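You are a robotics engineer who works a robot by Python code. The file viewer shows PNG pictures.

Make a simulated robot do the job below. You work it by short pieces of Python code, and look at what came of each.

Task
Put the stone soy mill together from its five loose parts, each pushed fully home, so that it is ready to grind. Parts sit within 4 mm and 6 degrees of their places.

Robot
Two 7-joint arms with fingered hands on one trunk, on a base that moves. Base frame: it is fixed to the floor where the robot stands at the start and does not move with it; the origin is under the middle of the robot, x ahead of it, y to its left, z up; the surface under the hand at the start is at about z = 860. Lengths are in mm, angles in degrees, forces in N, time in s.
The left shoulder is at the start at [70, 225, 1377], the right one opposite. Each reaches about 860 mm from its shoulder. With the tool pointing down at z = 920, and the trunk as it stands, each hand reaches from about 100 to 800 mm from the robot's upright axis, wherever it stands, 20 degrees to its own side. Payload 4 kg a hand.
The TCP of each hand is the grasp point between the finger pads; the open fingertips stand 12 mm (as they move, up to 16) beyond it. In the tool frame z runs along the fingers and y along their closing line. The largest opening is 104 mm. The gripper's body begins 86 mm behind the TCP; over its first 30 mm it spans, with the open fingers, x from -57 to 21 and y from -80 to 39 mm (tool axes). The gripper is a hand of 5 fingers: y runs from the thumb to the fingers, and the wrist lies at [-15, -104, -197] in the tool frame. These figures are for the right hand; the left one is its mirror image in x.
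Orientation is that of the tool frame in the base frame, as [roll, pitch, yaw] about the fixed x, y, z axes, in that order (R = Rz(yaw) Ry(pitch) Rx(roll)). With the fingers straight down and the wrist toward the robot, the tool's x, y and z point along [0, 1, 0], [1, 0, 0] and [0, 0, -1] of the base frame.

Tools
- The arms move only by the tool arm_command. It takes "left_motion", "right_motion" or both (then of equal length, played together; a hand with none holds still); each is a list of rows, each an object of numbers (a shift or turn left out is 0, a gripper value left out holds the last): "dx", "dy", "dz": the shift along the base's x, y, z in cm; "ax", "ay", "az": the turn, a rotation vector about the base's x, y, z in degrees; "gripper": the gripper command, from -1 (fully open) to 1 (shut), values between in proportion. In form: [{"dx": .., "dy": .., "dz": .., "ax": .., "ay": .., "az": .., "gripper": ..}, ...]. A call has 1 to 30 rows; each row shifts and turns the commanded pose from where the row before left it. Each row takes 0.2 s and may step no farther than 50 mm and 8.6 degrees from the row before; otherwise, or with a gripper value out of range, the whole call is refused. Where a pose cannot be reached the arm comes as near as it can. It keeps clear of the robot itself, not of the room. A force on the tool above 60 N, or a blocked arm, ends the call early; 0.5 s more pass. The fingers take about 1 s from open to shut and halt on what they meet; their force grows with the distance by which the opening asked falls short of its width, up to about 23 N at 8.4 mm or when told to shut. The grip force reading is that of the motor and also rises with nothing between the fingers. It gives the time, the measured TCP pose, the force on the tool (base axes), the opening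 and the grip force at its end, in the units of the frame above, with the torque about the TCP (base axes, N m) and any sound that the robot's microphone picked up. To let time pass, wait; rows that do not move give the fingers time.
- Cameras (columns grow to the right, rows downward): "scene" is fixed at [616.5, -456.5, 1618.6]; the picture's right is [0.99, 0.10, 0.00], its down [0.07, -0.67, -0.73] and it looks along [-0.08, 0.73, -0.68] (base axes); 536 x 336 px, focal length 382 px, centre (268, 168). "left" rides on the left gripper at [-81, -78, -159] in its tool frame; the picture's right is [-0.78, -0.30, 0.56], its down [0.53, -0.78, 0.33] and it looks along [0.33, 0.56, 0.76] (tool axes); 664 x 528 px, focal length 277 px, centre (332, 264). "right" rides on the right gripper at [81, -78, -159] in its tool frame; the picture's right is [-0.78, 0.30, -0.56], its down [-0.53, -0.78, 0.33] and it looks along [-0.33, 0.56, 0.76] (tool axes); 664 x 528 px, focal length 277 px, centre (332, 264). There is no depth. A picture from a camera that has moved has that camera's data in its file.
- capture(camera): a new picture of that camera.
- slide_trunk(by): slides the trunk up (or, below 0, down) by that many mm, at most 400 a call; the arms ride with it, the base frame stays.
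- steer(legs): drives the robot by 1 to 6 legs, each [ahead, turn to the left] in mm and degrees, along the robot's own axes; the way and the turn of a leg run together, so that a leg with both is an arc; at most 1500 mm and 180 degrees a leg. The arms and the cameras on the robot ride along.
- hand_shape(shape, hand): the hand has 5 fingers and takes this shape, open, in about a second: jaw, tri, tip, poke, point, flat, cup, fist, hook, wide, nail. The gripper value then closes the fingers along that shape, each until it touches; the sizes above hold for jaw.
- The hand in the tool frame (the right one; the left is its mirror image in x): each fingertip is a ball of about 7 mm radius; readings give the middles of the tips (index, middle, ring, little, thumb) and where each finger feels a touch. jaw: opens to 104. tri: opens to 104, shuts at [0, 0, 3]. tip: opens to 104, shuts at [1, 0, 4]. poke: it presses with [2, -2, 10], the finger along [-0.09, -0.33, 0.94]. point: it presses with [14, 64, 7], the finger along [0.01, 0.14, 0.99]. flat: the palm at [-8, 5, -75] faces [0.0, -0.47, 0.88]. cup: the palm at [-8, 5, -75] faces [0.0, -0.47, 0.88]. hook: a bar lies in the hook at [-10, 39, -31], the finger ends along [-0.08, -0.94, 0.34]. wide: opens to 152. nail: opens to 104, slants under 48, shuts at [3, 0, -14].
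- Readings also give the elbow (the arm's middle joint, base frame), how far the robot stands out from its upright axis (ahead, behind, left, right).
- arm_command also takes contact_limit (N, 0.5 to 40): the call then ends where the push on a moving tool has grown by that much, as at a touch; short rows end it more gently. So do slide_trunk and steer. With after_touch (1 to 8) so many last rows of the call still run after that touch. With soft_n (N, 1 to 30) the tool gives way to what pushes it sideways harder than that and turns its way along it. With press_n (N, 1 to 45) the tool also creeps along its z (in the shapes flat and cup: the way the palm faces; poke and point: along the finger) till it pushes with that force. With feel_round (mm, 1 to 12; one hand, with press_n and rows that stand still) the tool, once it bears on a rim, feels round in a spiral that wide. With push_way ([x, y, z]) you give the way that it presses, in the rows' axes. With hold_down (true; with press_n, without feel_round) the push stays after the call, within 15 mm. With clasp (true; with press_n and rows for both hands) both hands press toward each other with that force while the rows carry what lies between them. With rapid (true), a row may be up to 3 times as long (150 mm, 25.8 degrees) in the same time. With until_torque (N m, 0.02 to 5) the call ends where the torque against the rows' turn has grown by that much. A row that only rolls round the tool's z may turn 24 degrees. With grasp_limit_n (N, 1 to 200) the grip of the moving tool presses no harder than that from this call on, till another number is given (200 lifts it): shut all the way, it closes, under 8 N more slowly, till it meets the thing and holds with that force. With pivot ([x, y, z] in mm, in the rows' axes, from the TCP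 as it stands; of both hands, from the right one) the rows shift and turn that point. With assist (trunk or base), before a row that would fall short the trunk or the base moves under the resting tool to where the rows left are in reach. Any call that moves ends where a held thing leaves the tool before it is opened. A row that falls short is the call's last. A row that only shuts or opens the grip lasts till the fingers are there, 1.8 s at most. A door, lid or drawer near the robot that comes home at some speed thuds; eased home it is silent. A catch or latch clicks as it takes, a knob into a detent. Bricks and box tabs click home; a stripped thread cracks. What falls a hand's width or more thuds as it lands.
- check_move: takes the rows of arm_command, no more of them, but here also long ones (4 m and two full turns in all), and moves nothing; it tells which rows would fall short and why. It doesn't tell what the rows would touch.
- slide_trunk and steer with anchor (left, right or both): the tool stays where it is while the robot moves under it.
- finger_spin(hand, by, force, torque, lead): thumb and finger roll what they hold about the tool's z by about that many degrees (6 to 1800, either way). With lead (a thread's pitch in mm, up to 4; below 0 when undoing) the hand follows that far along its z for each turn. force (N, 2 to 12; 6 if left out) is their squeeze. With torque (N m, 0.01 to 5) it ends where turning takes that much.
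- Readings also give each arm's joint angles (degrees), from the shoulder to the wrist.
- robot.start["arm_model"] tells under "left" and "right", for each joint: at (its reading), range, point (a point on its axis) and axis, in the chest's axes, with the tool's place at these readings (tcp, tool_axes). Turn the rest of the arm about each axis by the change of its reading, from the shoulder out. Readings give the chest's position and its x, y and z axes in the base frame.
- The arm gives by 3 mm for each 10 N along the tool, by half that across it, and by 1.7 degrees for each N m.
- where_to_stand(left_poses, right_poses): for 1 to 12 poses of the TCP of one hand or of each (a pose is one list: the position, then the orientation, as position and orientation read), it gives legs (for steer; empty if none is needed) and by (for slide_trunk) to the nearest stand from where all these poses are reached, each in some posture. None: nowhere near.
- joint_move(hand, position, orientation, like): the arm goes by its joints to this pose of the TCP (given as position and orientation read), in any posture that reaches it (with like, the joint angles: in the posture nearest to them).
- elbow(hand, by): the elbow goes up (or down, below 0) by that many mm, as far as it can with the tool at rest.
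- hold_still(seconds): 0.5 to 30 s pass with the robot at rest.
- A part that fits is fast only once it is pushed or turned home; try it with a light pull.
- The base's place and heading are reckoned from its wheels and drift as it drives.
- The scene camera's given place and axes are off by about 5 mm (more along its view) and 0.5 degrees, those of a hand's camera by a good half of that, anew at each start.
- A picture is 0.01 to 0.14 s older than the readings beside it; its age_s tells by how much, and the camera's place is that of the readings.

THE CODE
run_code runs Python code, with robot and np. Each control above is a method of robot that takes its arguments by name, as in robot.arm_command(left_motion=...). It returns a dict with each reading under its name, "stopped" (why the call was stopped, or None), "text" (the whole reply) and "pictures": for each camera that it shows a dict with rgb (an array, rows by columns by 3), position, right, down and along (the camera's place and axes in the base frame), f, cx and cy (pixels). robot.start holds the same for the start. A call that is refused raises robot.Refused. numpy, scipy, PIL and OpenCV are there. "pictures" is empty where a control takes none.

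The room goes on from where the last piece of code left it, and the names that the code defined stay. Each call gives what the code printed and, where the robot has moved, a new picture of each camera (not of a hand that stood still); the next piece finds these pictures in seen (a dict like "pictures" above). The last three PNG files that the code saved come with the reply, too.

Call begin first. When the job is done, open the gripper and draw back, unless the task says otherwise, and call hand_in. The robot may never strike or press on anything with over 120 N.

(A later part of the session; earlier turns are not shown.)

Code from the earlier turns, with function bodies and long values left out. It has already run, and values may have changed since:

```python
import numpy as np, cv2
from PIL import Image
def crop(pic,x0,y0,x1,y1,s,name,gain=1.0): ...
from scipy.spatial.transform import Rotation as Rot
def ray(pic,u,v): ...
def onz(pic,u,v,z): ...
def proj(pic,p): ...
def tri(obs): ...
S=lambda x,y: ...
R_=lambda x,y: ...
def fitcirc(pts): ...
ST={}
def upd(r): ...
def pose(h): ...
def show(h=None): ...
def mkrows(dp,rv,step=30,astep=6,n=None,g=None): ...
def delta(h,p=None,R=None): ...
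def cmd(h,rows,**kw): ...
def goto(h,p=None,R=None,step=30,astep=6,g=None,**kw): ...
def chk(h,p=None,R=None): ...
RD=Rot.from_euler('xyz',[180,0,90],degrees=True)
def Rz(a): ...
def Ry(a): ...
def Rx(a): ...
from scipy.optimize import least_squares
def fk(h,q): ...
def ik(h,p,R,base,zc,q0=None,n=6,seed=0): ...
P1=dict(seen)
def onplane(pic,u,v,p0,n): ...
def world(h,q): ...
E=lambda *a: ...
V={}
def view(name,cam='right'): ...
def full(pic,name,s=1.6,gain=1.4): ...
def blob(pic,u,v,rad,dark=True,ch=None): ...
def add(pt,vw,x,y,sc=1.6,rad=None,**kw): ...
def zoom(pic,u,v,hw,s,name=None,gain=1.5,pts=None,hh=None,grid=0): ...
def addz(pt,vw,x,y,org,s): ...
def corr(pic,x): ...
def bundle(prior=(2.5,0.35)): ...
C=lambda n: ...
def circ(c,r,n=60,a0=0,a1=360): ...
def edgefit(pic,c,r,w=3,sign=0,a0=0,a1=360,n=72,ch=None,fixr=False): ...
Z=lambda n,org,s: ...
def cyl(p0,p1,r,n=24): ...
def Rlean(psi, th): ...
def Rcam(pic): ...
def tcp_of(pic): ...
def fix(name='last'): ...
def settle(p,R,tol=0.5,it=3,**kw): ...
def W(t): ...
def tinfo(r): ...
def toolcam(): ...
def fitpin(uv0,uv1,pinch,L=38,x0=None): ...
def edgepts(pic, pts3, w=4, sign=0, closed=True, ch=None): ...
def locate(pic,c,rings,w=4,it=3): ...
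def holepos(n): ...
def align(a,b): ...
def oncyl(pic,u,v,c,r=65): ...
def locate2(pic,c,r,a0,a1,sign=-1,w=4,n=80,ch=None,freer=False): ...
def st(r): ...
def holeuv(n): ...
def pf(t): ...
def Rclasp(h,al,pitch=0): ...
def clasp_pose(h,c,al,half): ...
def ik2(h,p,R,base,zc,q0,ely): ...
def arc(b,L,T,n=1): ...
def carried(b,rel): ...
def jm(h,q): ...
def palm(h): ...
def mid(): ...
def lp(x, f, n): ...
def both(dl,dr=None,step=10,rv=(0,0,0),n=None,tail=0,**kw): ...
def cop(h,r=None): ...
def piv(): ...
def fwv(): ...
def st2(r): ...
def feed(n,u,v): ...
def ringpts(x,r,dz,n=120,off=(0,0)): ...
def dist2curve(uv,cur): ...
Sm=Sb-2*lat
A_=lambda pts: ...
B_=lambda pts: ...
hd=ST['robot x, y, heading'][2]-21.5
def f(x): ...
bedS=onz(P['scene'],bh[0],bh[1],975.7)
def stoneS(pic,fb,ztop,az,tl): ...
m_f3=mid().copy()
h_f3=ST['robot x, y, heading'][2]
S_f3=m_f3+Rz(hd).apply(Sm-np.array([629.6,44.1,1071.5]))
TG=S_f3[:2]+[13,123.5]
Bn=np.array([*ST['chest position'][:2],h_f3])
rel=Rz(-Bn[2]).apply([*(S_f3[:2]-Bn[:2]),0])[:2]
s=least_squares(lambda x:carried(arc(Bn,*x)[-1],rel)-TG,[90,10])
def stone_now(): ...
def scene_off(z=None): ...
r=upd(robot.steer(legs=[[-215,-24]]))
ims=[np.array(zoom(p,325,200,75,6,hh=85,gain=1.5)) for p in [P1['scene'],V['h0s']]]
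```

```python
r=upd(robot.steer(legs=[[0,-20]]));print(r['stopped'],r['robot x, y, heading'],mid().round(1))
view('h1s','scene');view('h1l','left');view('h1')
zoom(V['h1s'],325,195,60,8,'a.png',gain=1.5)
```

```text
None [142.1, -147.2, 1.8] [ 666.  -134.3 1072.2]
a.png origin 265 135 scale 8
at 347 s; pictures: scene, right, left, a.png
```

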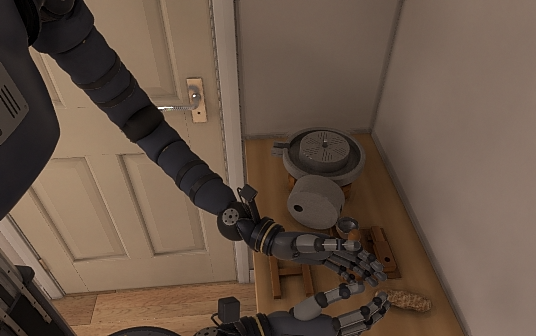

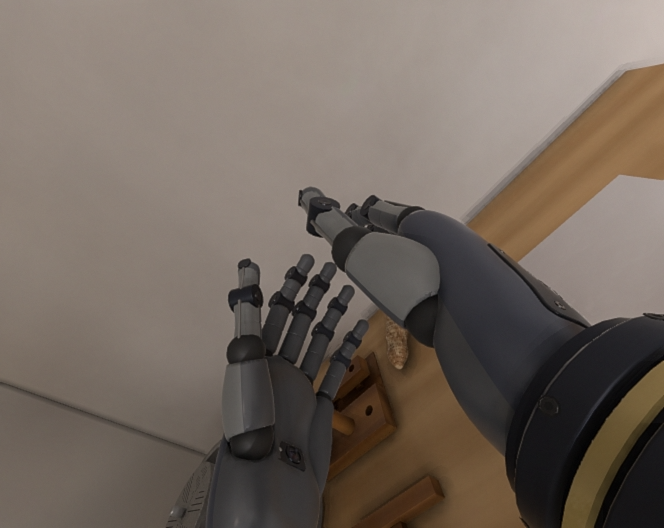

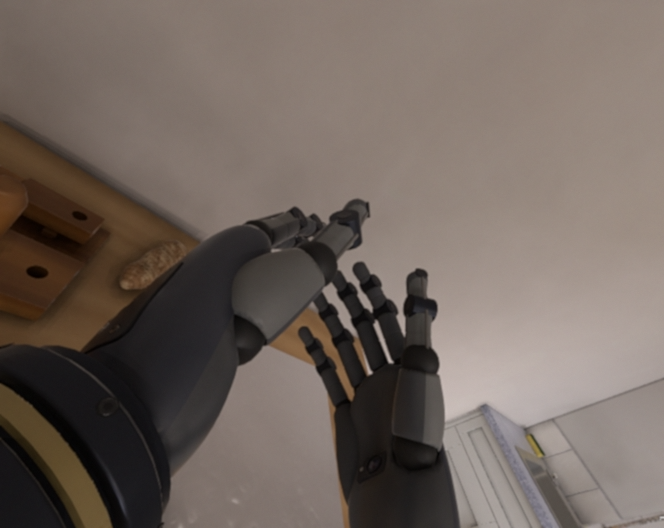

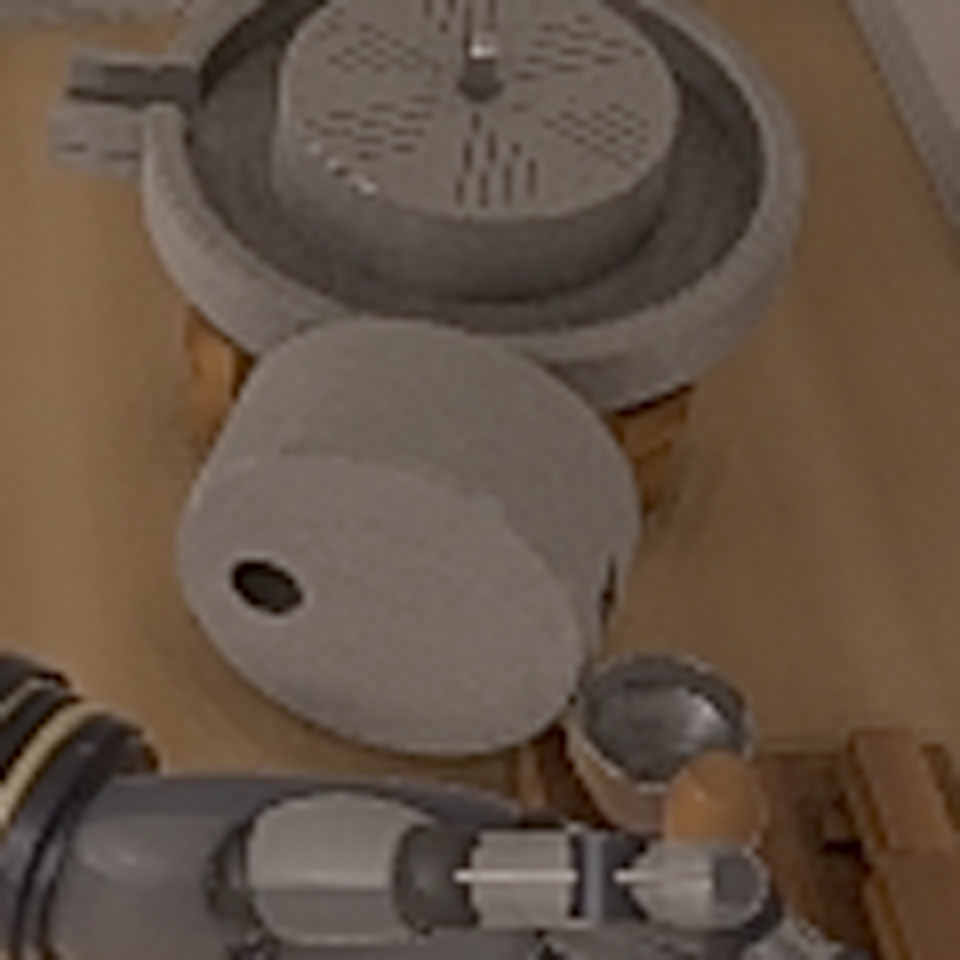

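```python
def wheel(x):
    # x: top-face centre(3), azimuth of bottom normal, elevation, roll of feed hole
    a,e=np.radians(x[3]),np.radians(x[4]);nb=np.array([np.cos(a)*np.cos(e),np.sin(a)*np.cos(e),np.sin(e)])
    e1=np.array([-np.sin(a),np.cos(a),0]);e2=np.cross(nb,e1);return np.array(x[:3]),nb,e1,e2
def wring(x,r,d,off=0,n=120):
    c,nb,e1,e2=wheel(x);t=np.linspace(0,2*np.pi,n,endpoint=False)[:,None];ro=np.radians(x[5])
    return c+d*nb+off*(np.cos(ro)*e1+np.sin(ro)*e2)+r*(np.cos(t)*e1+np.sin(t)*e2)
Zs=lambda pts:np.array([265,135])+np.array(pts)/8.
tf=Zs([(178,560),(200,635),(280,712),(380,750),(470,756),(550,730)]);bf=Zs([(300,338),(390,316),(480,340),(570,400),(630,480)]);fh=Zs([(267,586)])[0]
scn=V['h1s']
def f(x): return np.r_[dist2curve(tf,proj(scn,wring(x,65,2.1))),dist2curve(bf,proj(scn,wring(x,65,59))),(proj(scn,wring(x,0,0,35))[0]-fh)*2,(x[2]-925)*2,x[4]]
s=least_squares(f,[665,165,925,70,0,10]);XW=s.x;print(XW.round(1),s.fun.round(1))
c,nb,e1,e2=wheel(XW);print('bottom centre',(c+60*nb).round(1),'dist to mill axis',np.linalg.norm((c+60*nb-bedS)[:2]).round(1),'e2',e2)
r=upd(robot.hold_still(seconds=3));view('h2s','scene');print(blob(V['h1s'],*fh,8),blob(V['h2s'],*fh,8))
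qU=[5,10,0,140,60,10,20]
q0=np.array(ST['left_joint angles'])
for s_ in np.linspace(0,1,5):
    t,Rm,pts=world('left',q0+(np.array(qU)-q0)*s_);print((t+Rm.apply([10,90,-10])).round(),'elb',pts[3].round(),'wr',pts[5].round(),'cam',(t+Rm.apply([-81,-78,-159])).round())
```

```text
[ 6.595e+02  1.488e+02  9.250e+02  7.630e+01  1.000e-01 -3.000e-01] [ 0.6  0.2 -0.1  0.1  0.2  0.2  0.2 -0.6  0.2  1.   0.3 -0.2 -0.  -0.1
  0.1]
bottom centre [673.7 207.1 925. ] dist to mill axis 130.5 e2 [-2.30614537e-04 -9.47017608e-04  9.99999525e-01]
(298.24406178792316, 208.37210845947266, 6.105568567911784, 9.604369481404623) (298.3003050486247, 208.38221995035806, 6.121788660685222, 9.638910293579102)
[ 769.  -95. 1070.] elb [ 275.  172. 1133.] wr [ 510.  -19. 1067.] cam [ 551.  -45. 1162.]
[ 781.  -60. 1232.] elb [ 270.  163. 1129.] wr [ 528.   -8. 1153.] cam [ 543.  -23. 1257.]
[ 750.    7. 1382.] elb [ 264.  154. 1126.] wr [ 525.   24. 1234.] cam [ 512.   13. 1340.]
[ 675.   84. 1507.] elb [ 258.  145. 1123.] wr [ 497.   65. 1304.] cam [ 458.   49. 1403.]
[ 562.  147. 1599.] elb [ 251.  136. 1120.] wr [ 446.  102. 1359.] cam [ 390.   73. 1445.]
at 350 s; pictures: scene
```

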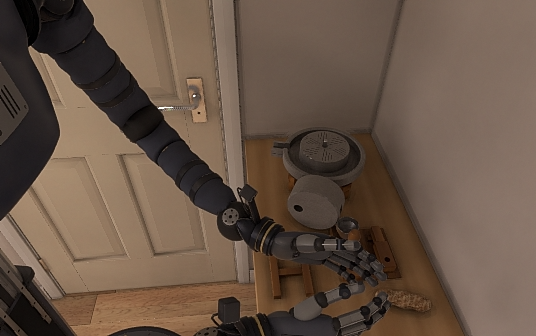

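```python
jm('left',qU)
def tip_pose(piv,az,lam,depth=30):
    u=np.array([np.cos(np.radians(az)),np.sin(np.radians(az)),0]);ax=np.cross([0,0,1],u)
    Rr=Rot.from_rotvec(ax*np.radians(lam));p0=-30*u+np.array([0,0,57.7+65-depth+3])
    return np.array(piv)+Rr.apply(p0),Rr*Rz(az)*RD
PV=np.array([620,3,875.])-45*np.array([np.cos(np.radians(102)),np.sin(np.radians(102)),0])
for base,zc in [((230,-70,25),1440),((230,-70,25),1380),((200,-100,15),1440),((250,20,10),1440)]:
    print(base,zc);q=[40,40,-60,90,50,-50,-10]
    for p,R in [(np.array([662,180,963]),Rz(76)*RD)]+[tip_pose(PV,102,l) for l in (0,30,60,80)]:
        s=ik('right',p,R,base,zc,q,n=1);print(p.round(),s)
        if s:q=s[0][1]
```

```text
left None [12.0, 46.1, -20.6, 140.2, 90.0, 48.0, -0.4] [267.9, 311.8, 1215.9] [636.0, 270.0, 535.0, 395.0]
(230, -70, 25) 1440
[662 180 963] [(42, array([ 46.,  19., -79.,  85.,  37., -46.,  19.]), array([ 635., -229., 1220.]))]
[636. -70. 971.] [(34, array([ 25.,  57., -62., 110.,  73., -42., -40.]), array([ 583., -449., 1269.]))]
[625. -20. 973.] [(39, array([ 49.,  35., -85., 105.,  54., -74.,  -6.]), array([ 656., -312., 1258.]))]
[615.  25. 949.] [(26, array([  60.,    5., -105.,   73.,   64.,  -89.,    1.]), array([ 649., -133., 1269.]))]
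[611.  46. 921.] [(2, array([  45.,  -21.,  -90.,   23.,   40., -100.,  -20.]), array([ 523.,  -31., 1226.]))]
(230, -70, 25) 1380
[662 180 963] [(44, array([ 47.,  21., -74.,  93.,  39., -55.,  19.]), array([ 644., -235., 1171.]))]
[636. -70. 971.] [(26, array([ 23.,  60., -53., 118.,  74., -50., -35.]), array([ 580., -461., 1220.]))]
[625. -20. 973.] [(32, array([ 60.,  38., -90., 112.,  61., -76.,  -0.]), array([ 682., -312., 1244.]))]
[615.  25. 949.] [(25, array([  70.,    6., -109.,   83.,   74.,  -90.,    6.]), array([ 676., -131., 1264.]))]
[611.  46. 921.] [(10, array([  59.,  -12., -109.,   48.,   68., -105.,   -6.]), array([ 594.,  -50., 1209.]))]
(200, -100, 15) 1440
[662 180 963] [(23, array([ 51.,   0., -81.,  62.,  50., -42.,   2.]), array([ 570., -216., 1233.]))]
[636. -70. 971.] [(48, array([ 41.,  40., -72.,  96.,  78., -49., -45.]), array([ 549., -444., 1243.]))]
[625. -20. 973.] [(41, array([ 56.,  18., -89.,  87.,  60., -73., -16.]), array([ 604., -310., 1262.]))]
[615.  25. 949.] [(9, array([ 54., -14., -95.,  46.,  53., -91., -19.]), array([ 546., -137., 1254.]))]
[611.  46. 921.] []
(250, 20, 10) 1440
[662 180 963] [(38, array([ 37.,  15., -73.,  89.,  39., -51.,   1.]), array([ 567., -223., 1186.]))]
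[636. -70. 971.] [(38, array([ 25.,  51., -58., 106.,  79., -54., -57.]), array([ 500., -416., 1246.]))]
[625. -20. 973.] [(37, array([ 50.,  33., -88., 107.,  54., -75., -16.]), array([ 603., -311., 1255.]))]
[615.  25. 949.] [(24, array([  58.,    3., -108.,   81.,   58.,  -91.,   -3.]), array([ 631., -139., 1261.]))]
[611.  46. 921.] [(7, array([  43.,  -16., -101.,   45.,   40., -104.,  -16.]), array([ 546.,  -47., 1209.]))]
at 352 s; pictures: scene, left
```

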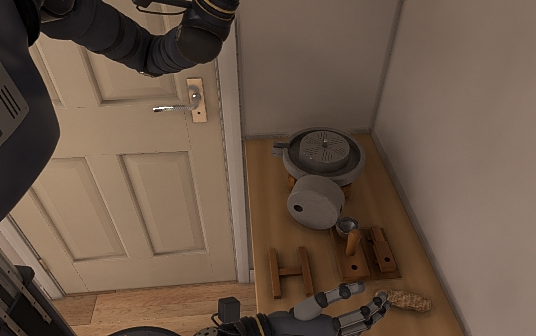

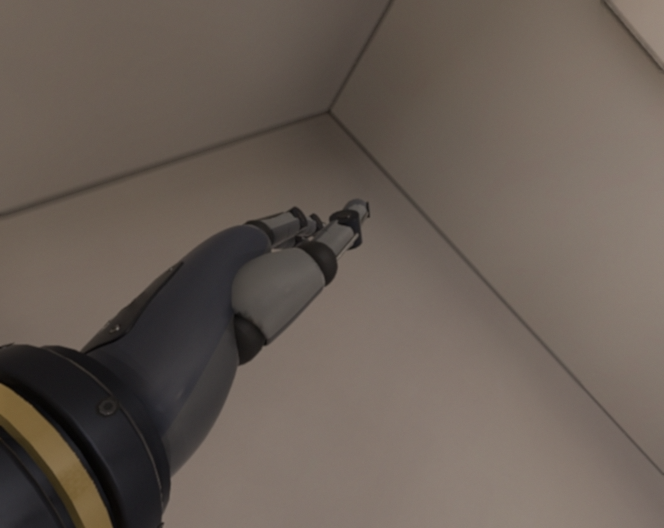

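```python
r=upd(robot.elbow(hand='left',by=-90));print(r['left_joint angles'],r['left_elbow'],r['stands out'],r['stopped'])
for base,zc in [((250,-50,20),1380),((250,-50,20),1330),((240,-40,25),1340)]:
    print(base,zc);q=[40,40,-60,90,50,-50,-10]
    for p,R in [(np.array([662,180,963]),Rz(76)*RD)]+[tip_pose(PV,102,l) for l in (0,30,60,80)]:
        s=ik('right',p,R,base,zc,q,n=1);print(p.round(),s)
        if s:q=s[0][1]
```

```text
[4.9, 17.4, -3.3, 140.1, 73.8, 17.4, 7.9] [252.3, 173.9, 1131.0] [636.0, 270.0, 385.0, 396.0] None
(250, -50, 20) 1380
[662 180 963] [(41, array([ 48.,  18., -77.,  95.,  39., -56.,  19.]), array([ 646., -235., 1168.]))]
[636. -70. 971.] [(25, array([ 27.,  58., -58., 119.,  73., -51., -36.]), array([ 574., -460., 1217.]))]
[625. -20. 973.] [(30, array([ 61.,  34., -92., 114.,  61., -76.,  -0.]), array([ 684., -312., 1242.]))]
[615.  25. 949.] [(24, array([  70.,    3., -110.,   85.,   73.,  -91.,    7.]), array([ 681., -131., 1260.]))]
[611.  46. 921.] [(8, array([  57.,  -15., -110.,   51.,   66., -106.,   -5.]), array([ 602.,  -52., 1204.]))]
(250, -50, 20) 1330
[662 180 963] [(42, array([ 54.,  19., -78., 101.,  43., -60.,  23.]), array([ 667., -235., 1146.]))]
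[636. -70. 971.] [(19, array([ 33.,  61., -58., 125.,  77., -55., -31.]), array([ 586., -467., 1192.]))]
[625. -20. 973.] [(25, array([ 71.,  35., -95., 119.,  68., -76.,   4.]), array([ 702., -309., 1238.]))]
[615.  25. 949.] [(24, array([  79.,    3., -112.,   91.,   81.,  -91.,   10.]), array([ 696., -127., 1258.]))]
[611.  46. 921.] [(9, array([  68.,  -13., -115.,   62.,   79., -106.,    1.]), array([ 633.,  -50., 1202.]))]
(240, -40, 25) 1340
[662 180 963] [(40, array([ 49.,  27., -73., 104.,  41., -60.,  23.]), array([ 665., -235., 1146.]))]
[636. -70. 971.] [(18, array([ 14.,  65., -39., 126.,  77., -55., -36.]), array([ 568., -461., 1199.]))]
[625. -20. 973.] [(22, array([ 58.,  43., -83., 122.,  63., -82.,  -0.]), array([ 684., -315., 1208.]))]
[615.  25. 949.] [(23, array([  76.,   12., -110.,   95.,   78.,  -92.,   11.]), array([ 705., -126., 1253.]))]
[611.  46. 921.] [(12, array([  69.,   -6., -117.,   68.,   82., -103.,    5.]), array([ 650.,  -39., 1216.]))]
at 354 s; pictures: scene
```

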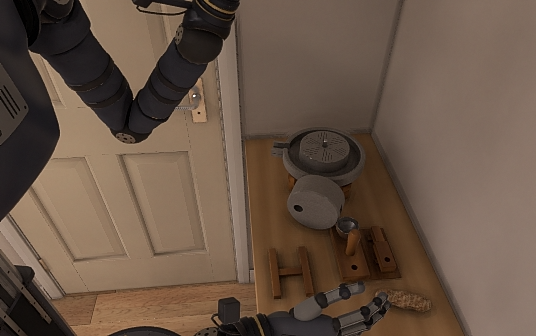

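```python
b=(*ST['chest position'][:2],ST['robot x, y, heading'][2])
s=ik('right',[590,-170,1160],Rz(40)*RD,b,ST['chest position'][2],[40,40,-60,105,50,-55,0],n=1);print(s)
jm('right',s[0][1])
r=upd(robot.hand_shape(shape='jaw',hand='right'))
r=upd(robot.steer(legs=[[0,44],[141,0],[0,-22]]));print(r['stopped'],r['robot x, y, heading'],r['left_elbow'])
r=upd(robot.slide_trunk(by=-70));print(r['chest position']);show('right')
view('i0')
goto('right',[650,60,1070],Rz(76)*RD);view('i1');show('right')
full(V['i0'],'a.png');full(V['i1'],'b.png')
```

```text
[(20, array([ 57.,  36., -71., 124.,  42., -75.,  42.]), array([ 459., -547., 1297.]))]
right None [56.0, 35.8, -69.6, 124.4, 41.8, -76.1, 41.3] [454.9, -542.1, 1289.6] [534.0, 270.0, 383.0, 475.0]
None [237.7, -47.7, 24.4] [213.8, 295.3, 1129.1]
[238.8, -46.3, 1371.4]
right [655.9, 108.5, 1091.0] [179.7, 0.6, 153.5] F [0.6, -0.3, -0.9] T [0.0, -0.01, -0.03] gap 99.3 gf 0.1 J [55.9, 35.8, -69.5, 124.3, 41.8, -76.0, 41.2]
t 369.0 stopped None
right [650.8, 59.2, 1068.6] [180.0, 0.1, 166.3] F [0.4, -0.2, 0.2] T [0.01, -0.02, -0.01] gap 99.3 gf 0.0 J [52.9, 47.3, -70.0, 127.2, 50.9, -63.5, 24.4]
t 370.1 stopped None
at 370 s; pictures: scene, right, left, a.png, b.png
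```

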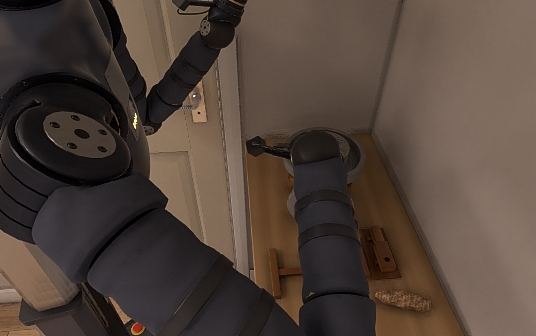

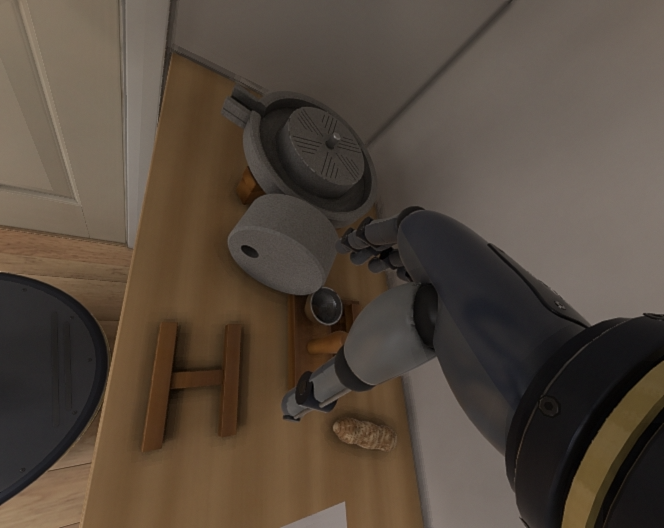

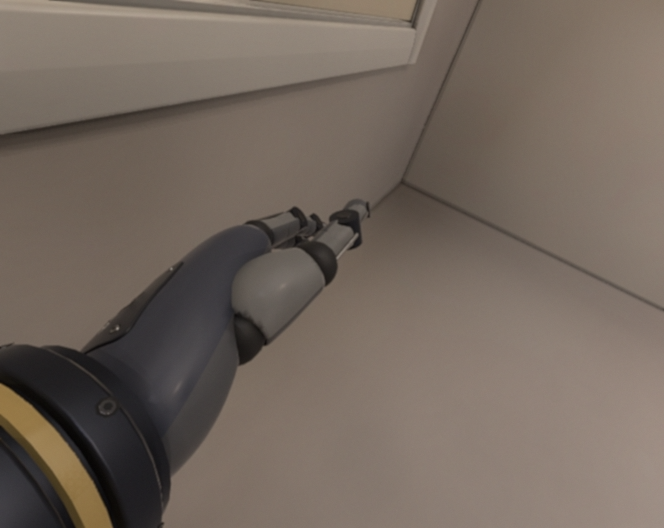

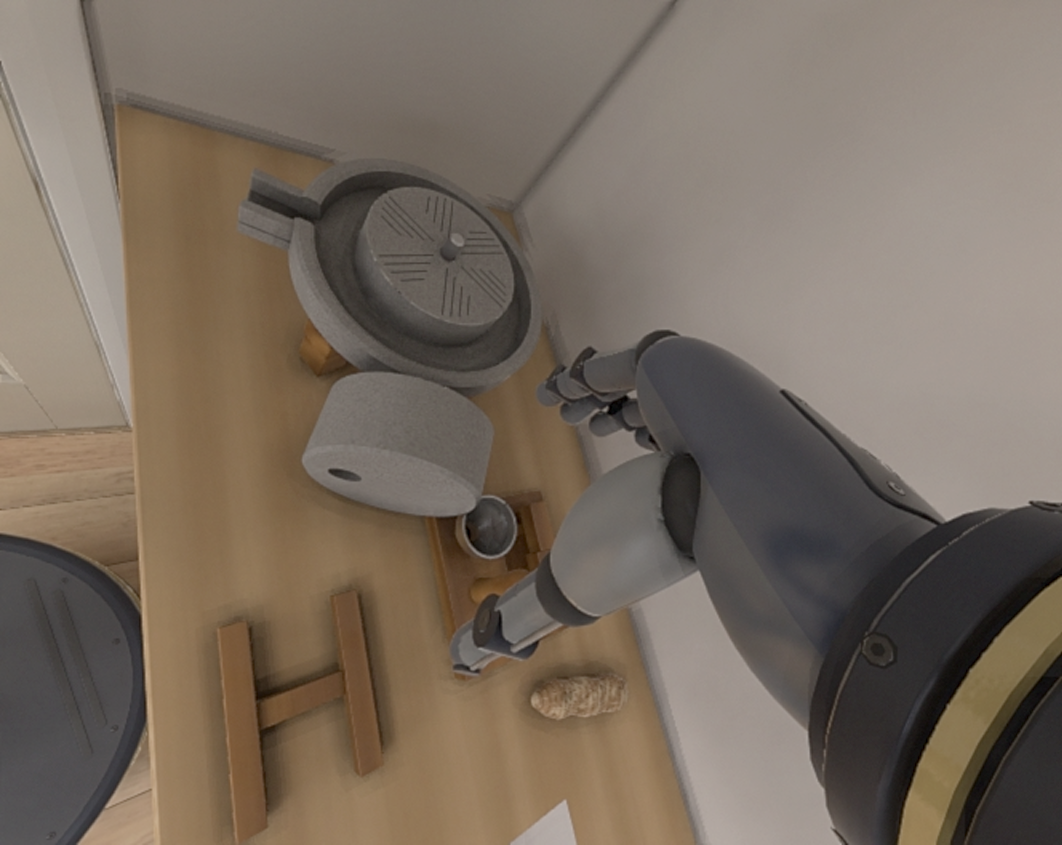

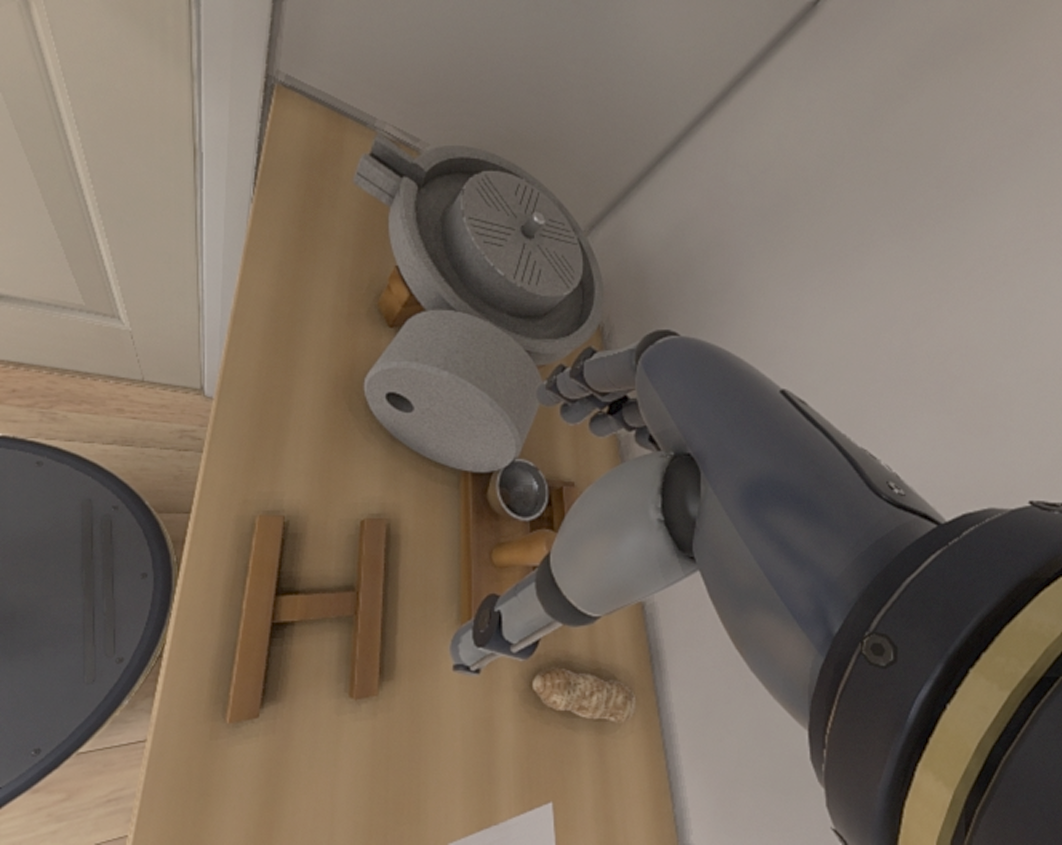

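```python
def fit_wheel(names,x0):
    x=np.array(x0,float)
    for it in range(4):
        data=[]
        for n in names:
            pic=C(n);c,nb,e1,e2=wheel(x)
            for r_,d_ in [(65,2.1),(65,59)]:
                pts=wring(x,r_,d_,n=90);nrm=(pts-(c+d_*nb))/r_;vis=((pic['position']-pts)*nrm).sum(1)
                ok=(vis<-25) if d_<30 else (vis>25)
                e,nn,st_=edgepts(pic,pts,5 if it==0 else 2.5,0,ch=[-0.6,0,1.2] if d_<30 else None);data.append((pic,r_,d_,e,nn,ok))
            u,v=proj(pic,wring(x,0,0,35))[0];data.append((pic,blob(V[n],u,v,14)[:2]))
        def f(x):
            res=[(x[2]-925)*1,x[4]*2]
            for dd in data:
                if len(dd)==2: res+=list((proj(dd[0],wring(x,0,0,35))[0]-dd[1])*2)
                else:
                    pic,r_,d_,e,nn,ok=dd;res+=list((((proj(pic,wring(x,r_,d_,n=90))-e)*nn).sum(1))[ok])
            return np.array(res)
        s=least_squares(f,x,loss='cauchy',f_scale=0.6);x=s.x
    return x,np.median(abs(s.fun))
for n in ['i0','i1']: print(n,locate(C(n),[677,339,976],[(64.7,0,-1,90)],w=7))
x0=XW+[-5,0,0,0,0,0]
for ns in [['i0'],['i1'],['i0','i1']]: 
    XW2,e=fit_wheel(ns,x0);print(ns,XW2.round(1),round(e,2))
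I0=lambda x,y:(C('i0'),x/1.6,y/1.6);I1=lambda x,y:(C('i1'),x/1.6,y/1.6)
for nm,a_,b_ in [('fr in +',(247,621),(284,515)),('fr in -',(267,828),(260,716)),('fr out +',(219,627),(257,516)),('bk in +',(336,594),(365,519)),('bk in -',(365,774),(354,698)),('bk out +',(356,590),(385,518)),('bar +',(340,671),(354,591)),('bar -',(345,695),(354,616))]:
    print(nm,tri([I0(*a_),I1(*b_)]),onz(*I0(*a_),875).round(1),onz(*I1(*b_),875).round(1))
ims=[np.array(zoom(V[n],u,v,80,5,gain=1.6,pts=proj(C(n),np.r_[wring(XW2,65,2.1),wring(XW2,65,59)]))) for n,u,v in [('i0',260,285),('i1',295,255)]]
Image.fromarray(np.hstack(ims)).save('a.png')
```

```text
i0 (array([672.82617856, 333.90791756, 975.74003736]), 0.10209729147940612)
i1 (array([672.88988487, 335.1832937 , 975.47675847]), 0.18363242564107773)
['i0'] [651.4 150.8 921.   74.5  -1.4  -6.7] 0.22
['i1'] [651.3 152.8 920.8  74.4  -1.8  -8.9] 0.2
['i0', 'i1'] [ 6.506e+02  1.495e+02  9.241e+02  7.470e+01 -4.000e-01 -4.200e+00] 0.31
fr in + (array([571.6,  68.4, 880.3]), [[-0.3, 0.0], [0.2, 0.0]]) [572.2  68.3 875. ] [571.7  69.4 875. ]
fr in - (array([596.7, -47.1, 877.2]), [[0.5, -0.2], [-0.5, -0.0]]) [596.5 -47.8 875. ] [597.4 -47.4 875. ]
fr out + (array([556.9,  66.2, 868.2]), [[-0.6, 0.1], [0.5, 0.1]]) [557.3  66.3 875. ] [556.3  64.9 875. ]
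bk in + (array([627.4,  81.1, 866.9]), [[-0.5, 0.1], [0.5, 0.1]]) [626.3  81.  875. ] [625.2  79.3 875. ]
bk in - (array([652.5, -36.3, 870.8]), [[-1.3, 0.3], [1.3, 0.1]]) [652.8 -35.1 875. ] [649.9 -35.8 875. ]
bk out + (array([639. ,  82.7, 878.9]), [[-0.3, 0.0], [0.3, 0.1]]) [640.3  82.8 875. ] [639.6  83.6 875. ]
bar + (array([633.4,  29.1, 868.8]), [[-0.5, 0.1], [0.5, 0.1]]) [632.5  29.8 875. ] [631.5  28.6 875. ]
bar - (array([638.4,  13. , 866.5]), [[-0.4, 0.1], [0.3, 0.0]]) [636.8  14.4 875. ] [636.   12.8 875. ]
at 370 s; pictures: a.png
```

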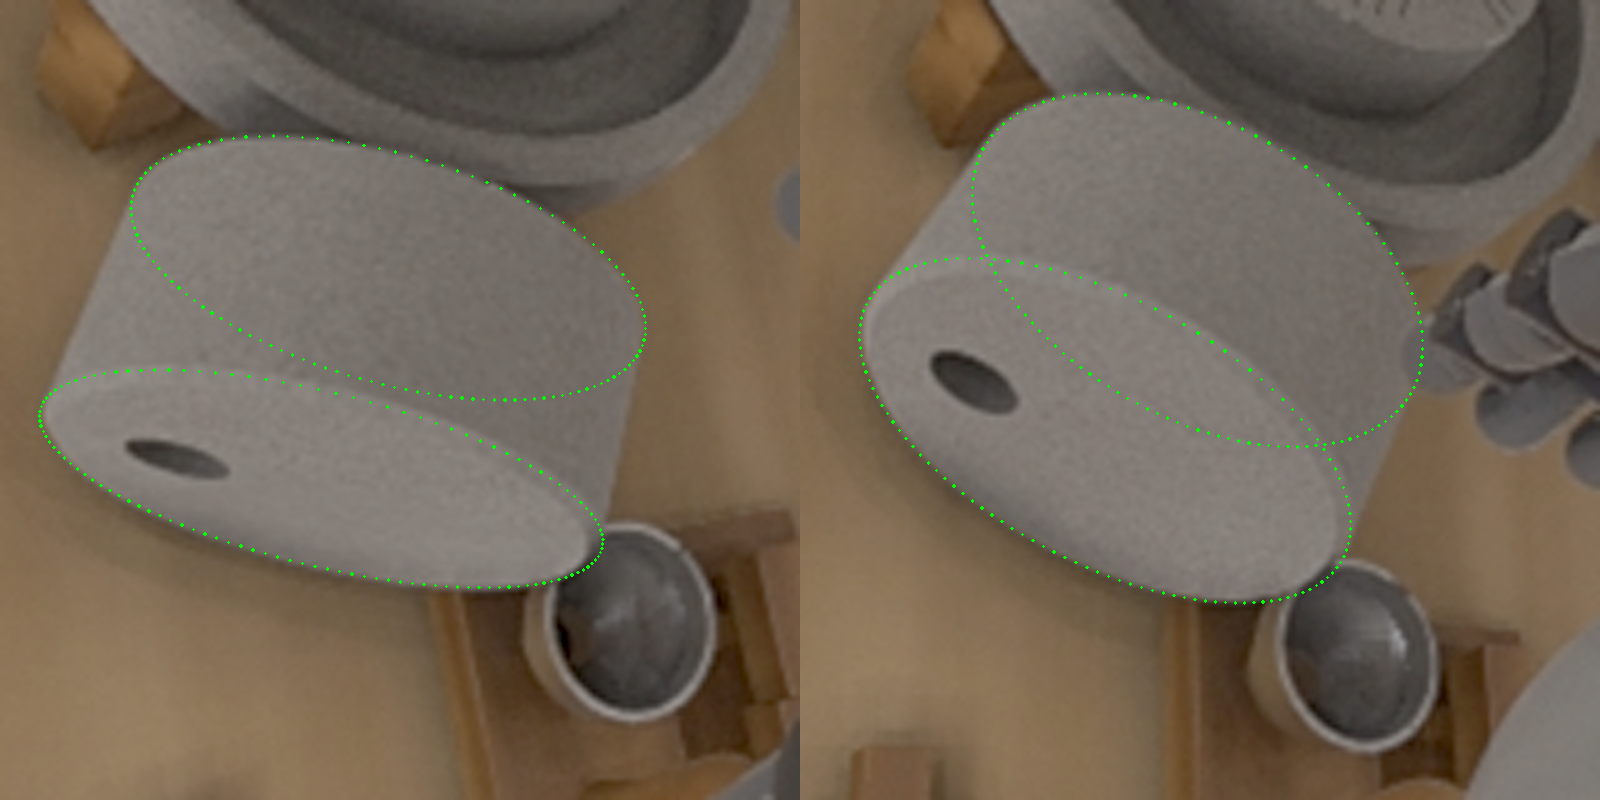

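```python
Rw=Rz(74.6)*RD
Tw=np.array([657,180,970.])
cmd('right',[{'gripper':-0.5}])
goto('right',Tw+[0,0,60],Rw,step=20)
settle(Tw+[0,0,38],Rw,it=1)
r=goto('right',Tw,Rw,step=3,contact_limit=3);show('right');tinfo(r)
fix('j0');show('right')
XW3,e=fit_wheel(['j0'],[651,150.5,924,74.6,0,-4]) if 0 else (XW2,0)
r=cmd('right',[{'gripper':1}]+[{}]*5,grasp_limit_n=200);st(r);print(r['right_fingertips'])
fix('j1')
ims=[np.array(zoom(V[n],300,360,160,2.6,gain=1.6,pts=proj(C(n),np.r_[wring([651,150.5,924,74.6,0,-4],65,2.1),wring([651,150.5,924,74.6,0,-4],65,59)]))) for n in ['j0','j1']]
Image.fromarray(np.hstack(ims)).save('a.png')
```

```text
err [ -1.   -2.2 -23.1] [-0.    0.29  0.09]
 final [1.1 0.1 0.5]
STOP stopped in row 13 (right hand): the force on the tool changed by as much as was asked; the commanded pose now lies on the row's line, as far along as the tool got
right [657.0, 177.8, 970.6] [-179.8, -0.3, 164.6] F [0.2, 0.9, 0.2] T [0.03, -0.02, -0.03] gap 80.6 gf 0.2 J [48.9, 25.0, -76.4, 101.2, 38.4, -57.0, 25.1]
t 377.4 stopped stopped in row 13 (right hand): the force on the tool changed by as much as was asked; the commanded pose now lies on the row's line, as far along as the tool got
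touch [[9.9, 50.5, 11.0], None, None, None, None] tips [[5.8, 46.0, 3.8], [-11.7, 46.2, 3.9], [0.0, -47.8, 2.5]] gap 80.6 gf 0.2 mF None stop stopped in row 13 (right hand): the force on the tool changed by as much as was asked; the commanded pose now lies on the row's line, as far along as the tool got
right [655.7, 176.21, 971.64] [-179.93, -0.23, 164.62] F [0.2, 0.9, 0.2] T [0.03, -0.02, -0.03] gap 80.6 gf 0.2 J [48.9, 25.0, -76.4, 101.2, 38.4, -57.0, 25.1]
t 377.4 stopped None
380.6 [656.6, 177.7, 970.1] [179.9, -0.2, 164.7] [0.53, 0.75, 0.1] [0.08, -0.04, 0.08] 51.1 22.8 [[5.5, 33.1, 4.2], [-11.0, 33.0, 4.2], [-27.6, 32.9, -0.6], [-40.1, 32.6, -7.2], [-0.4, -27.7, 2.8]] None
[[5.4, 37.2, 4.2], [-10.8, 36.5, 4.3], [-28.7, 37.2, 0.1], [-43.1, 34.0, -12.0], [0.2, -31.5, 2.5]]
at 381 s; pictures: scene, right, a.png
```

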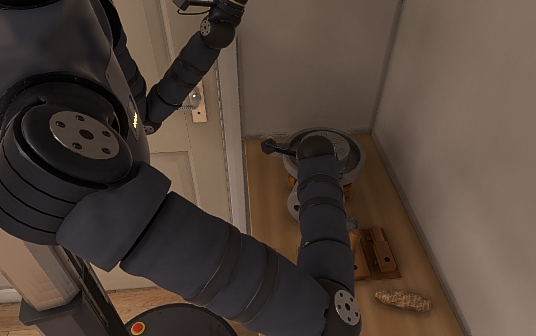

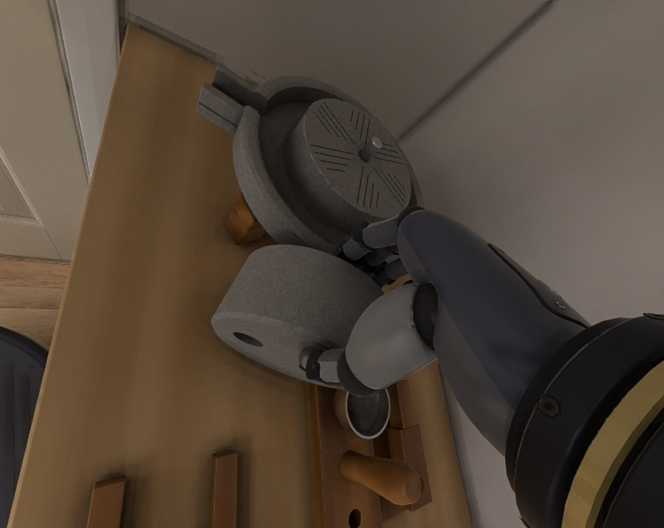

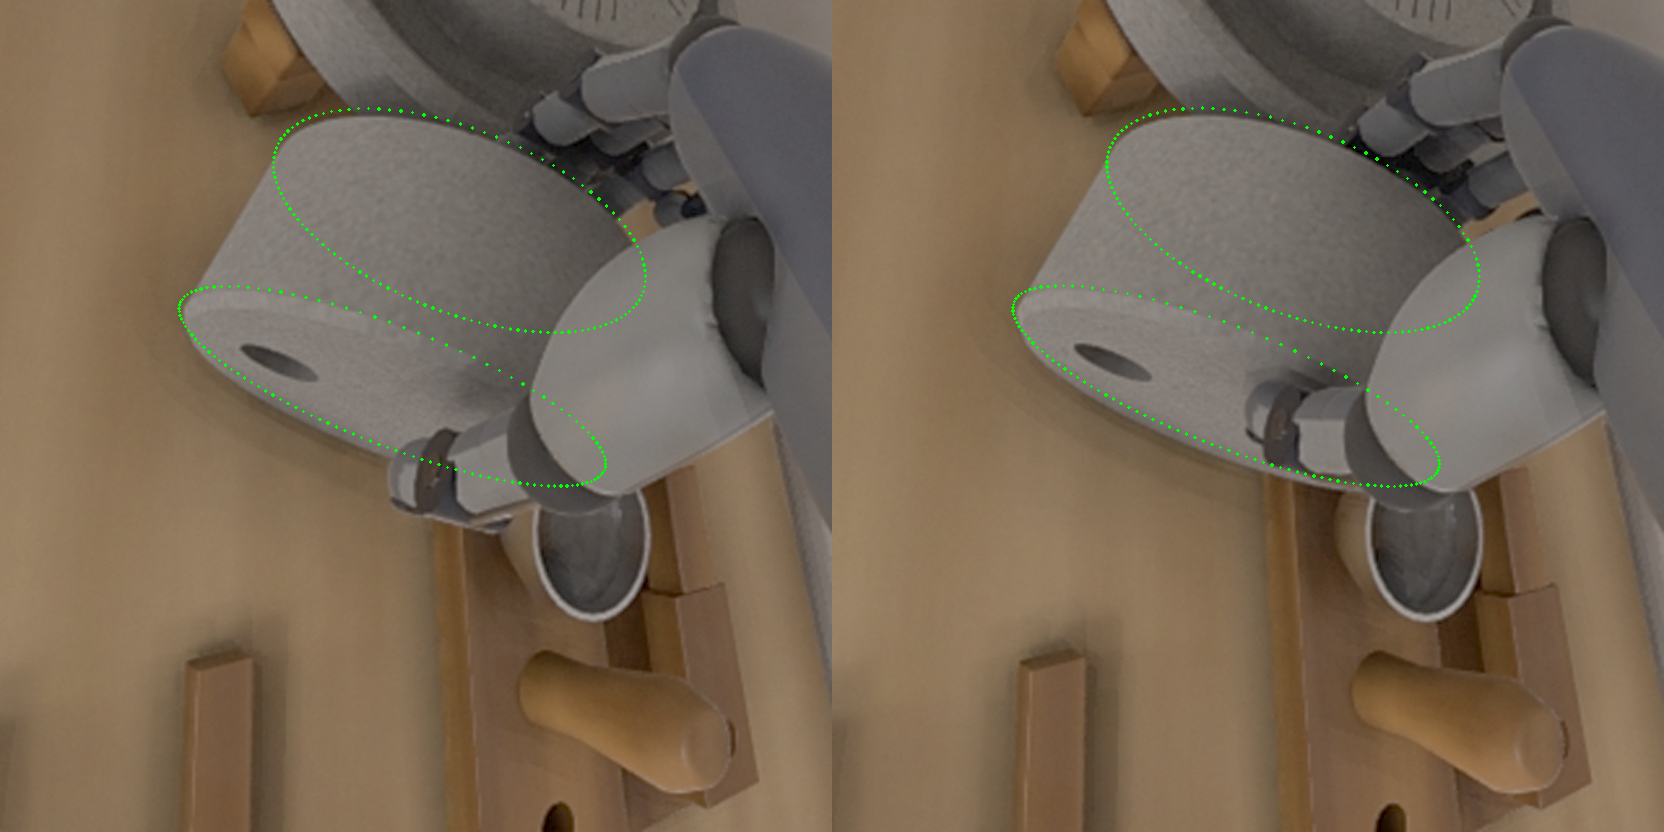

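```python
def fh(n='tmp'):
    fix(n);return np.round(blob(V[n],248,339,22),1)
print(fh())
for i in range(5):
    r=cmd('right',mkrows([0,0,2.5],[0,0,0],1.25)+[{}]*3);st(r);print(fh())
    if r['stopped']:break
for i in range(2):
    r=upd(robot.hold_still(seconds=2.5));st(r);print(fh())
```

```text
[247.9 339.4   7.8  32. ]
381.7 [656.9, 177.9, 970.6] [-179.9, -0.4, 164.7] [-0.28, 0.45, -6.34] [0.03, 0.0, 0.05] 50.6 22.4 [[5.9, 32.7, 4.0], [-11.0, 34.3, 4.6], [-27.3, 32.9, -0.2], None, [0.4, -26.5, 2.9]] None
[247.3 339.5   7.7  31.8]
382.8 [657.5, 178.0, 971.0] [-179.8, -0.4, 164.7] [-1.06, 0.04, -11.86] [0.03, 0.07, 0.07] 50.1 23.3 [[6.9, 31.8, 3.4], [-10.8, 31.6, 4.5], [-26.8, 32.1, 0.3], None, [-0.1, -27.5, 3.0]] None
[246.9 339.2   7.7  31.8]
383.9 [657.5, 178.4, 973.6] [-179.7, -0.4, 164.6] [-0.22, 0.08, -17.17] [0.01, 0.03, 0.01] 49.6 22.6 [[6.2, 31.9, 4.5], [-10.8, 33.1, 3.6], [-27.0, 31.8, -0.6], None, [0.8, -27.3, 3.3]] None
[246.  338.5   7.9  31.9]
385.0 [657.3, 178.1, 973.2] [-179.6, -0.4, 164.5] [-0.08, -0.2, -19.11] [-0.05, 0.09, -0.01] 49.5 23.3 [[5.4, 32.2, 3.8], [-11.6, 32.5, 3.6], [-26.9, 31.7, 0.0], None, [0.8, -28.4, 3.1]] None
[243.8 337.3   8.4  32.3]
386.1 [657.1, 177.9, 977.4] [-179.7, -0.3, 164.6] [0.16, -0.22, -19.11] [-0.03, 0.08, 0.02] 49.5 22.9 [[5.7, 32.3, 3.6], [-11.3, 32.3, 3.9], [-27.9, 31.9, -0.8], None, [0.6, -27.4, 3.1]] None
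[243.2 337.1   8.4  32.6]
388.6 [657.1, 177.9, 977.3] [-179.6, -0.3, 164.7] [0.02, 0.05, -19.26] [-0.02, 0.05, 0.01] 49.5 23.3 [[6.3, 31.3, 3.4], [-10.9, 31.2, 3.2], [-27.1, 32.2, 0.2], None, [1.5, -28.0, 3.1]] None
[243.2 337.1   8.4  32.5]
391.1 [657.1, 178.0, 977.3] [-179.7, -0.3, 164.6] [0.09, 0.01, -19.36] [-0.02, 0.03, 0.01] 49.5 23.3 [[6.3, 32.1, 4.5], [-11.1, 32.6, 3.8], [-26.7, 32.5, -0.4], None, [0.7, -27.9, 3.3]] None
[243.2 337.1   8.4  32.5]
at 391 s; pictures: scene, right
```

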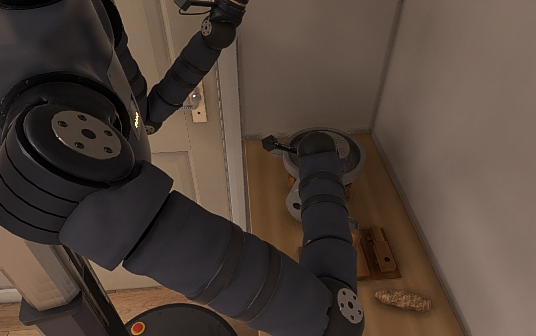

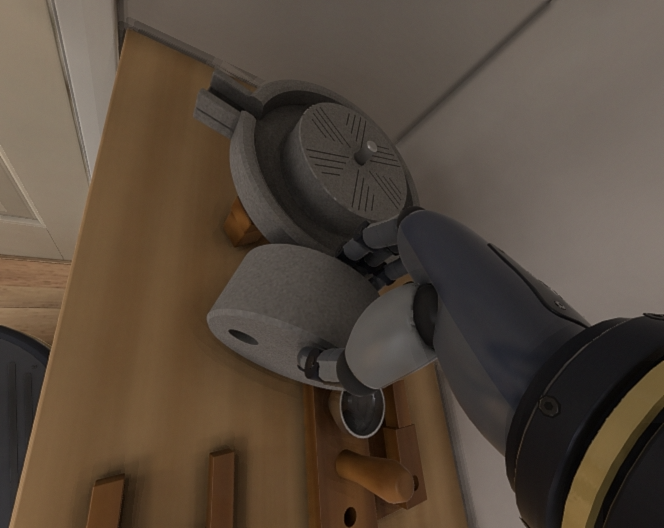

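```python
def fit_wheel2(n,x0):
    x=np.array(x0,float);pic=C(n)
    for it in range(4):
        data=[];c,nb,e1,e2=wheel(x)
        for r_,d_ in [(65,2.1),(65,59)]:
            pts=wring(x,r_,d_,n=120);nrm=(pts-(c+d_*nb))/r_;vis=((pic['position']-pts)*nrm).sum(1)
            uv=proj(pic,pts);ok=((vis<-25)&(uv[:,0]<295)) if d_<30 else ((vis>25)&(uv[:,0]<335))
            e,nn,st_=edgepts(pic,pts,6 if it==0 else 2.5,0,ch=[-0.6,0,1.2] if d_<30 else None);data.append((r_,d_,e,nn,ok))
        u,v=proj(pic,wring(x,0,0,35))[0];hb=blob(V[n],u,v,22)[:2]
        def f(x):
            res=list((proj(pic,wring(x,0,0,35))[0]-hb)*2)
            for r_,d_,e,nn,ok in data: res+=list((((proj(pic,wring(x,r_,d_,n=120))-e)*nn).sum(1))[ok])
            return np.array(res)
        s=least_squares(f,x,loss='cauchy',f_scale=0.6);x=s.x
    return x,np.median(abs(s.fun))
fix('j2');xw,e=fit_wheel2('j2',[649,151,929,74.6,0,-4]);c,nb,e1,e2=wheel(xw);p,R=pose('right')
WC=R.inv().apply(c+30*nb-p);WN=R.inv().apply(nb);print(xw.round(1),e,'in tool',WC.round(1),WN.round(3))
HC=np.array([611.5,16.5,875]);U=np.array([np.cos(np.radians(102.3)),np.sin(np.radians(102.3)),0]);Rt=Rz(102.3)*RD
r=cmd('right',mkrows([-48,-6,0],[0,0,0],4));st(r)
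if not r['stopped']:
    t=HC+115*U;t[2]=pose('right')[0][2]+3
    r=goto('right',t,Rt,step=5,astep=2);st(r);print(fh())
```

```text
[651.5 153.4 925.5  73.2  -2.8  -4.6] 0.11134272864446965 in tool [-1.9  3.2 53.7] [-0.026  0.999  0.042]
394.2 [608.9, 172.4, 985.4] [-179.8, -0.3, 164.6] None [0.07, -0.14, -0.03] 49.7 22.4 [[6.3, 32.2, 4.6], [-11.4, 31.6, 4.4], [-26.7, 30.5, 0.0], None, [-0.2, -28.4, 3.3]] None
397.3 [585.9, 128.9, 986.5] [179.9, -0.1, -167.5] None [0.1, 0.0, 0.03] 49.5 23.4 [[5.8, 32.6, 4.1], [-11.2, 32.6, 3.8], [-26.6, 30.9, 0.4], None, [1.1, -26.6, 2.6]] None
[242.5 339.2   7.1  30.2]
at 397 s; pictures: scene, right
```

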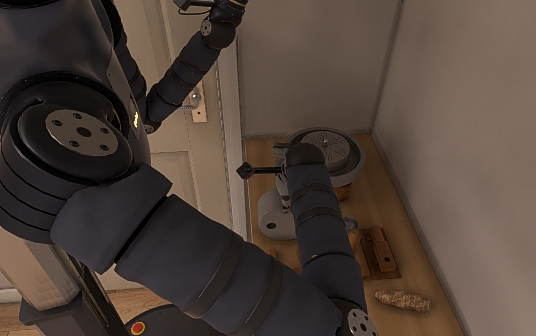

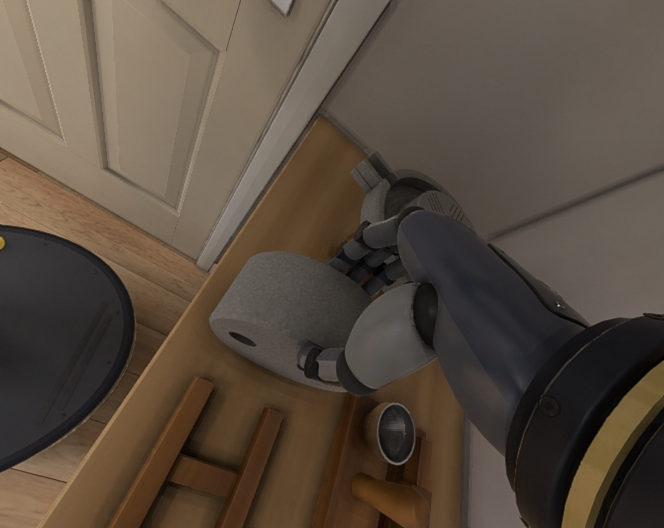

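```python
r=cmd('right',mkrows([0,0,14],[0,0,0],3));st(r)
t=HC-(45+32.5)*U-Rt.apply([-1.5,0,0]);t[2]=pose('right')[0][2]
if not r['stopped']:
    r=goto('right',t,Rt,step=7);st(r);print(fh())
    r=cmd('right',mkrows([0,0,-9],[0,0,0],2)+[{}]*3);st(r)
    for i in range(12):
        if r['stopped'] or r['right_mean force'][2]>-9:break
        r=cmd('right',mkrows([0,0,-1.5],[0,0,0],1.5)+[{}]*3);st(r)
fix('j3');view('j3s','scene')
zoom(V['j3s'],295,270,55,8,'a.png',gain=1.5)
```

```text
399.0 [586.3, 127.9, 1007.4] [179.6, 0.0, -167.6] None [-0.02, 0.01, -0.02] 18.5 0.2 None stopped in row 5 (right hand): the held thing left the tool; the commanded pose is now the measured one
a.png origin 240 215 scale 8
at 400 s; pictures: scene, right, a.png
```

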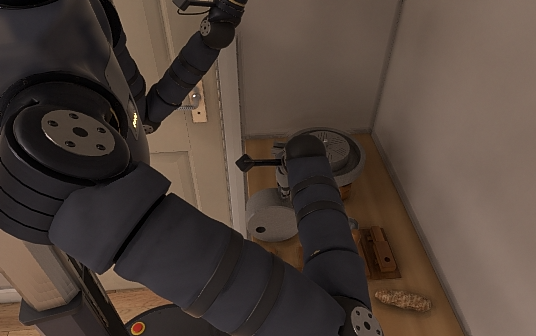

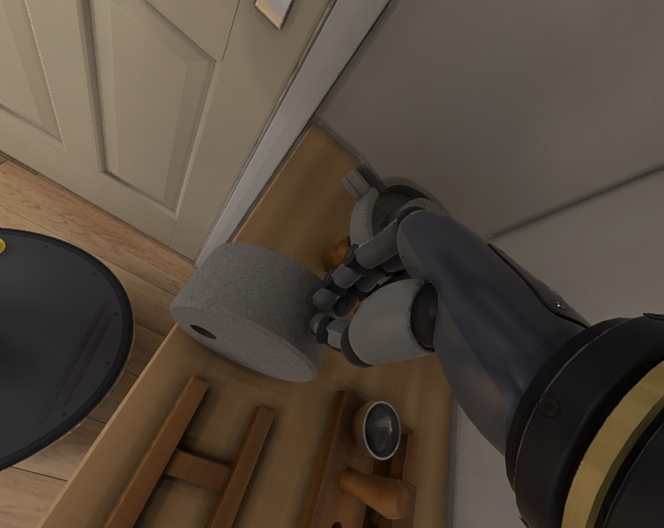

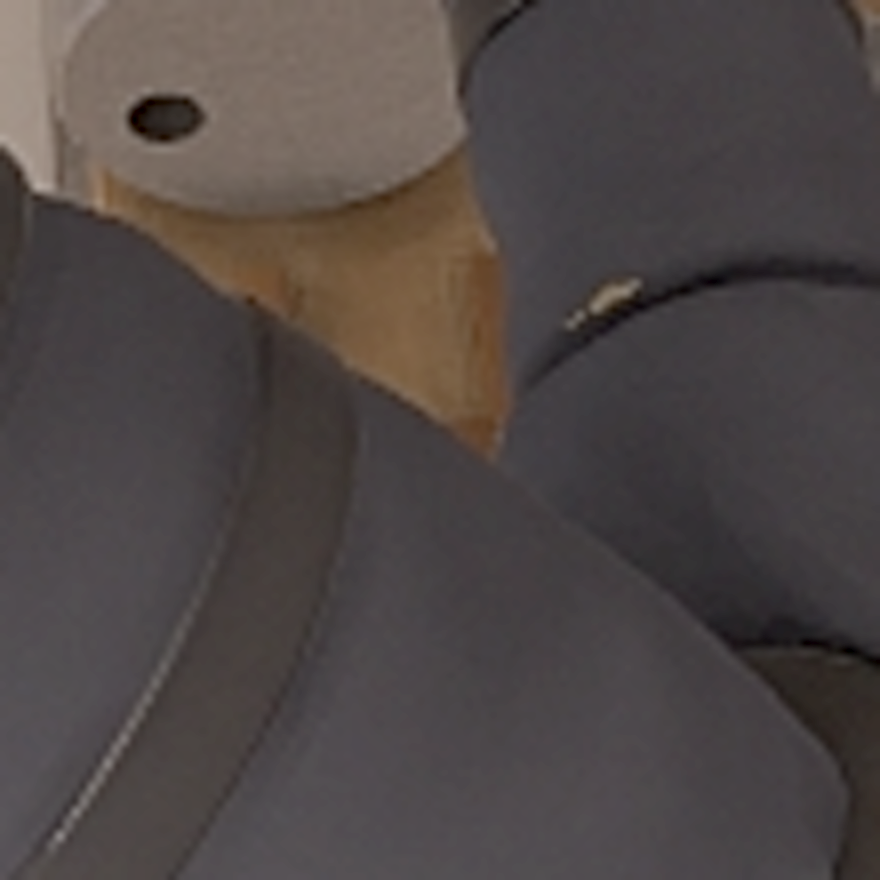

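```python
a_=blob(V['j3'],203,330,20);b_=blob(seen['right'],203,330,20)
view('j4');c_=blob(V['j4'],203,330,20);print(np.round(a_,2),np.round(b_,2),np.round(c_,2),ST['time_s'])
cmd('right',[{'gripper':-0.7}])
view('j5');print(np.round(blob(V['j5'],203,330,20),2),ST['time_s'])
```

```text
[202.64 331.92   6.33  29.34] [203.13 331.92   6.26  28.99] [203.14 331.93   6.28  29.  ] 399.0
[203.3  332.13   6.28  29.18] 400.8
at 401 s; pictures: scene, right
```

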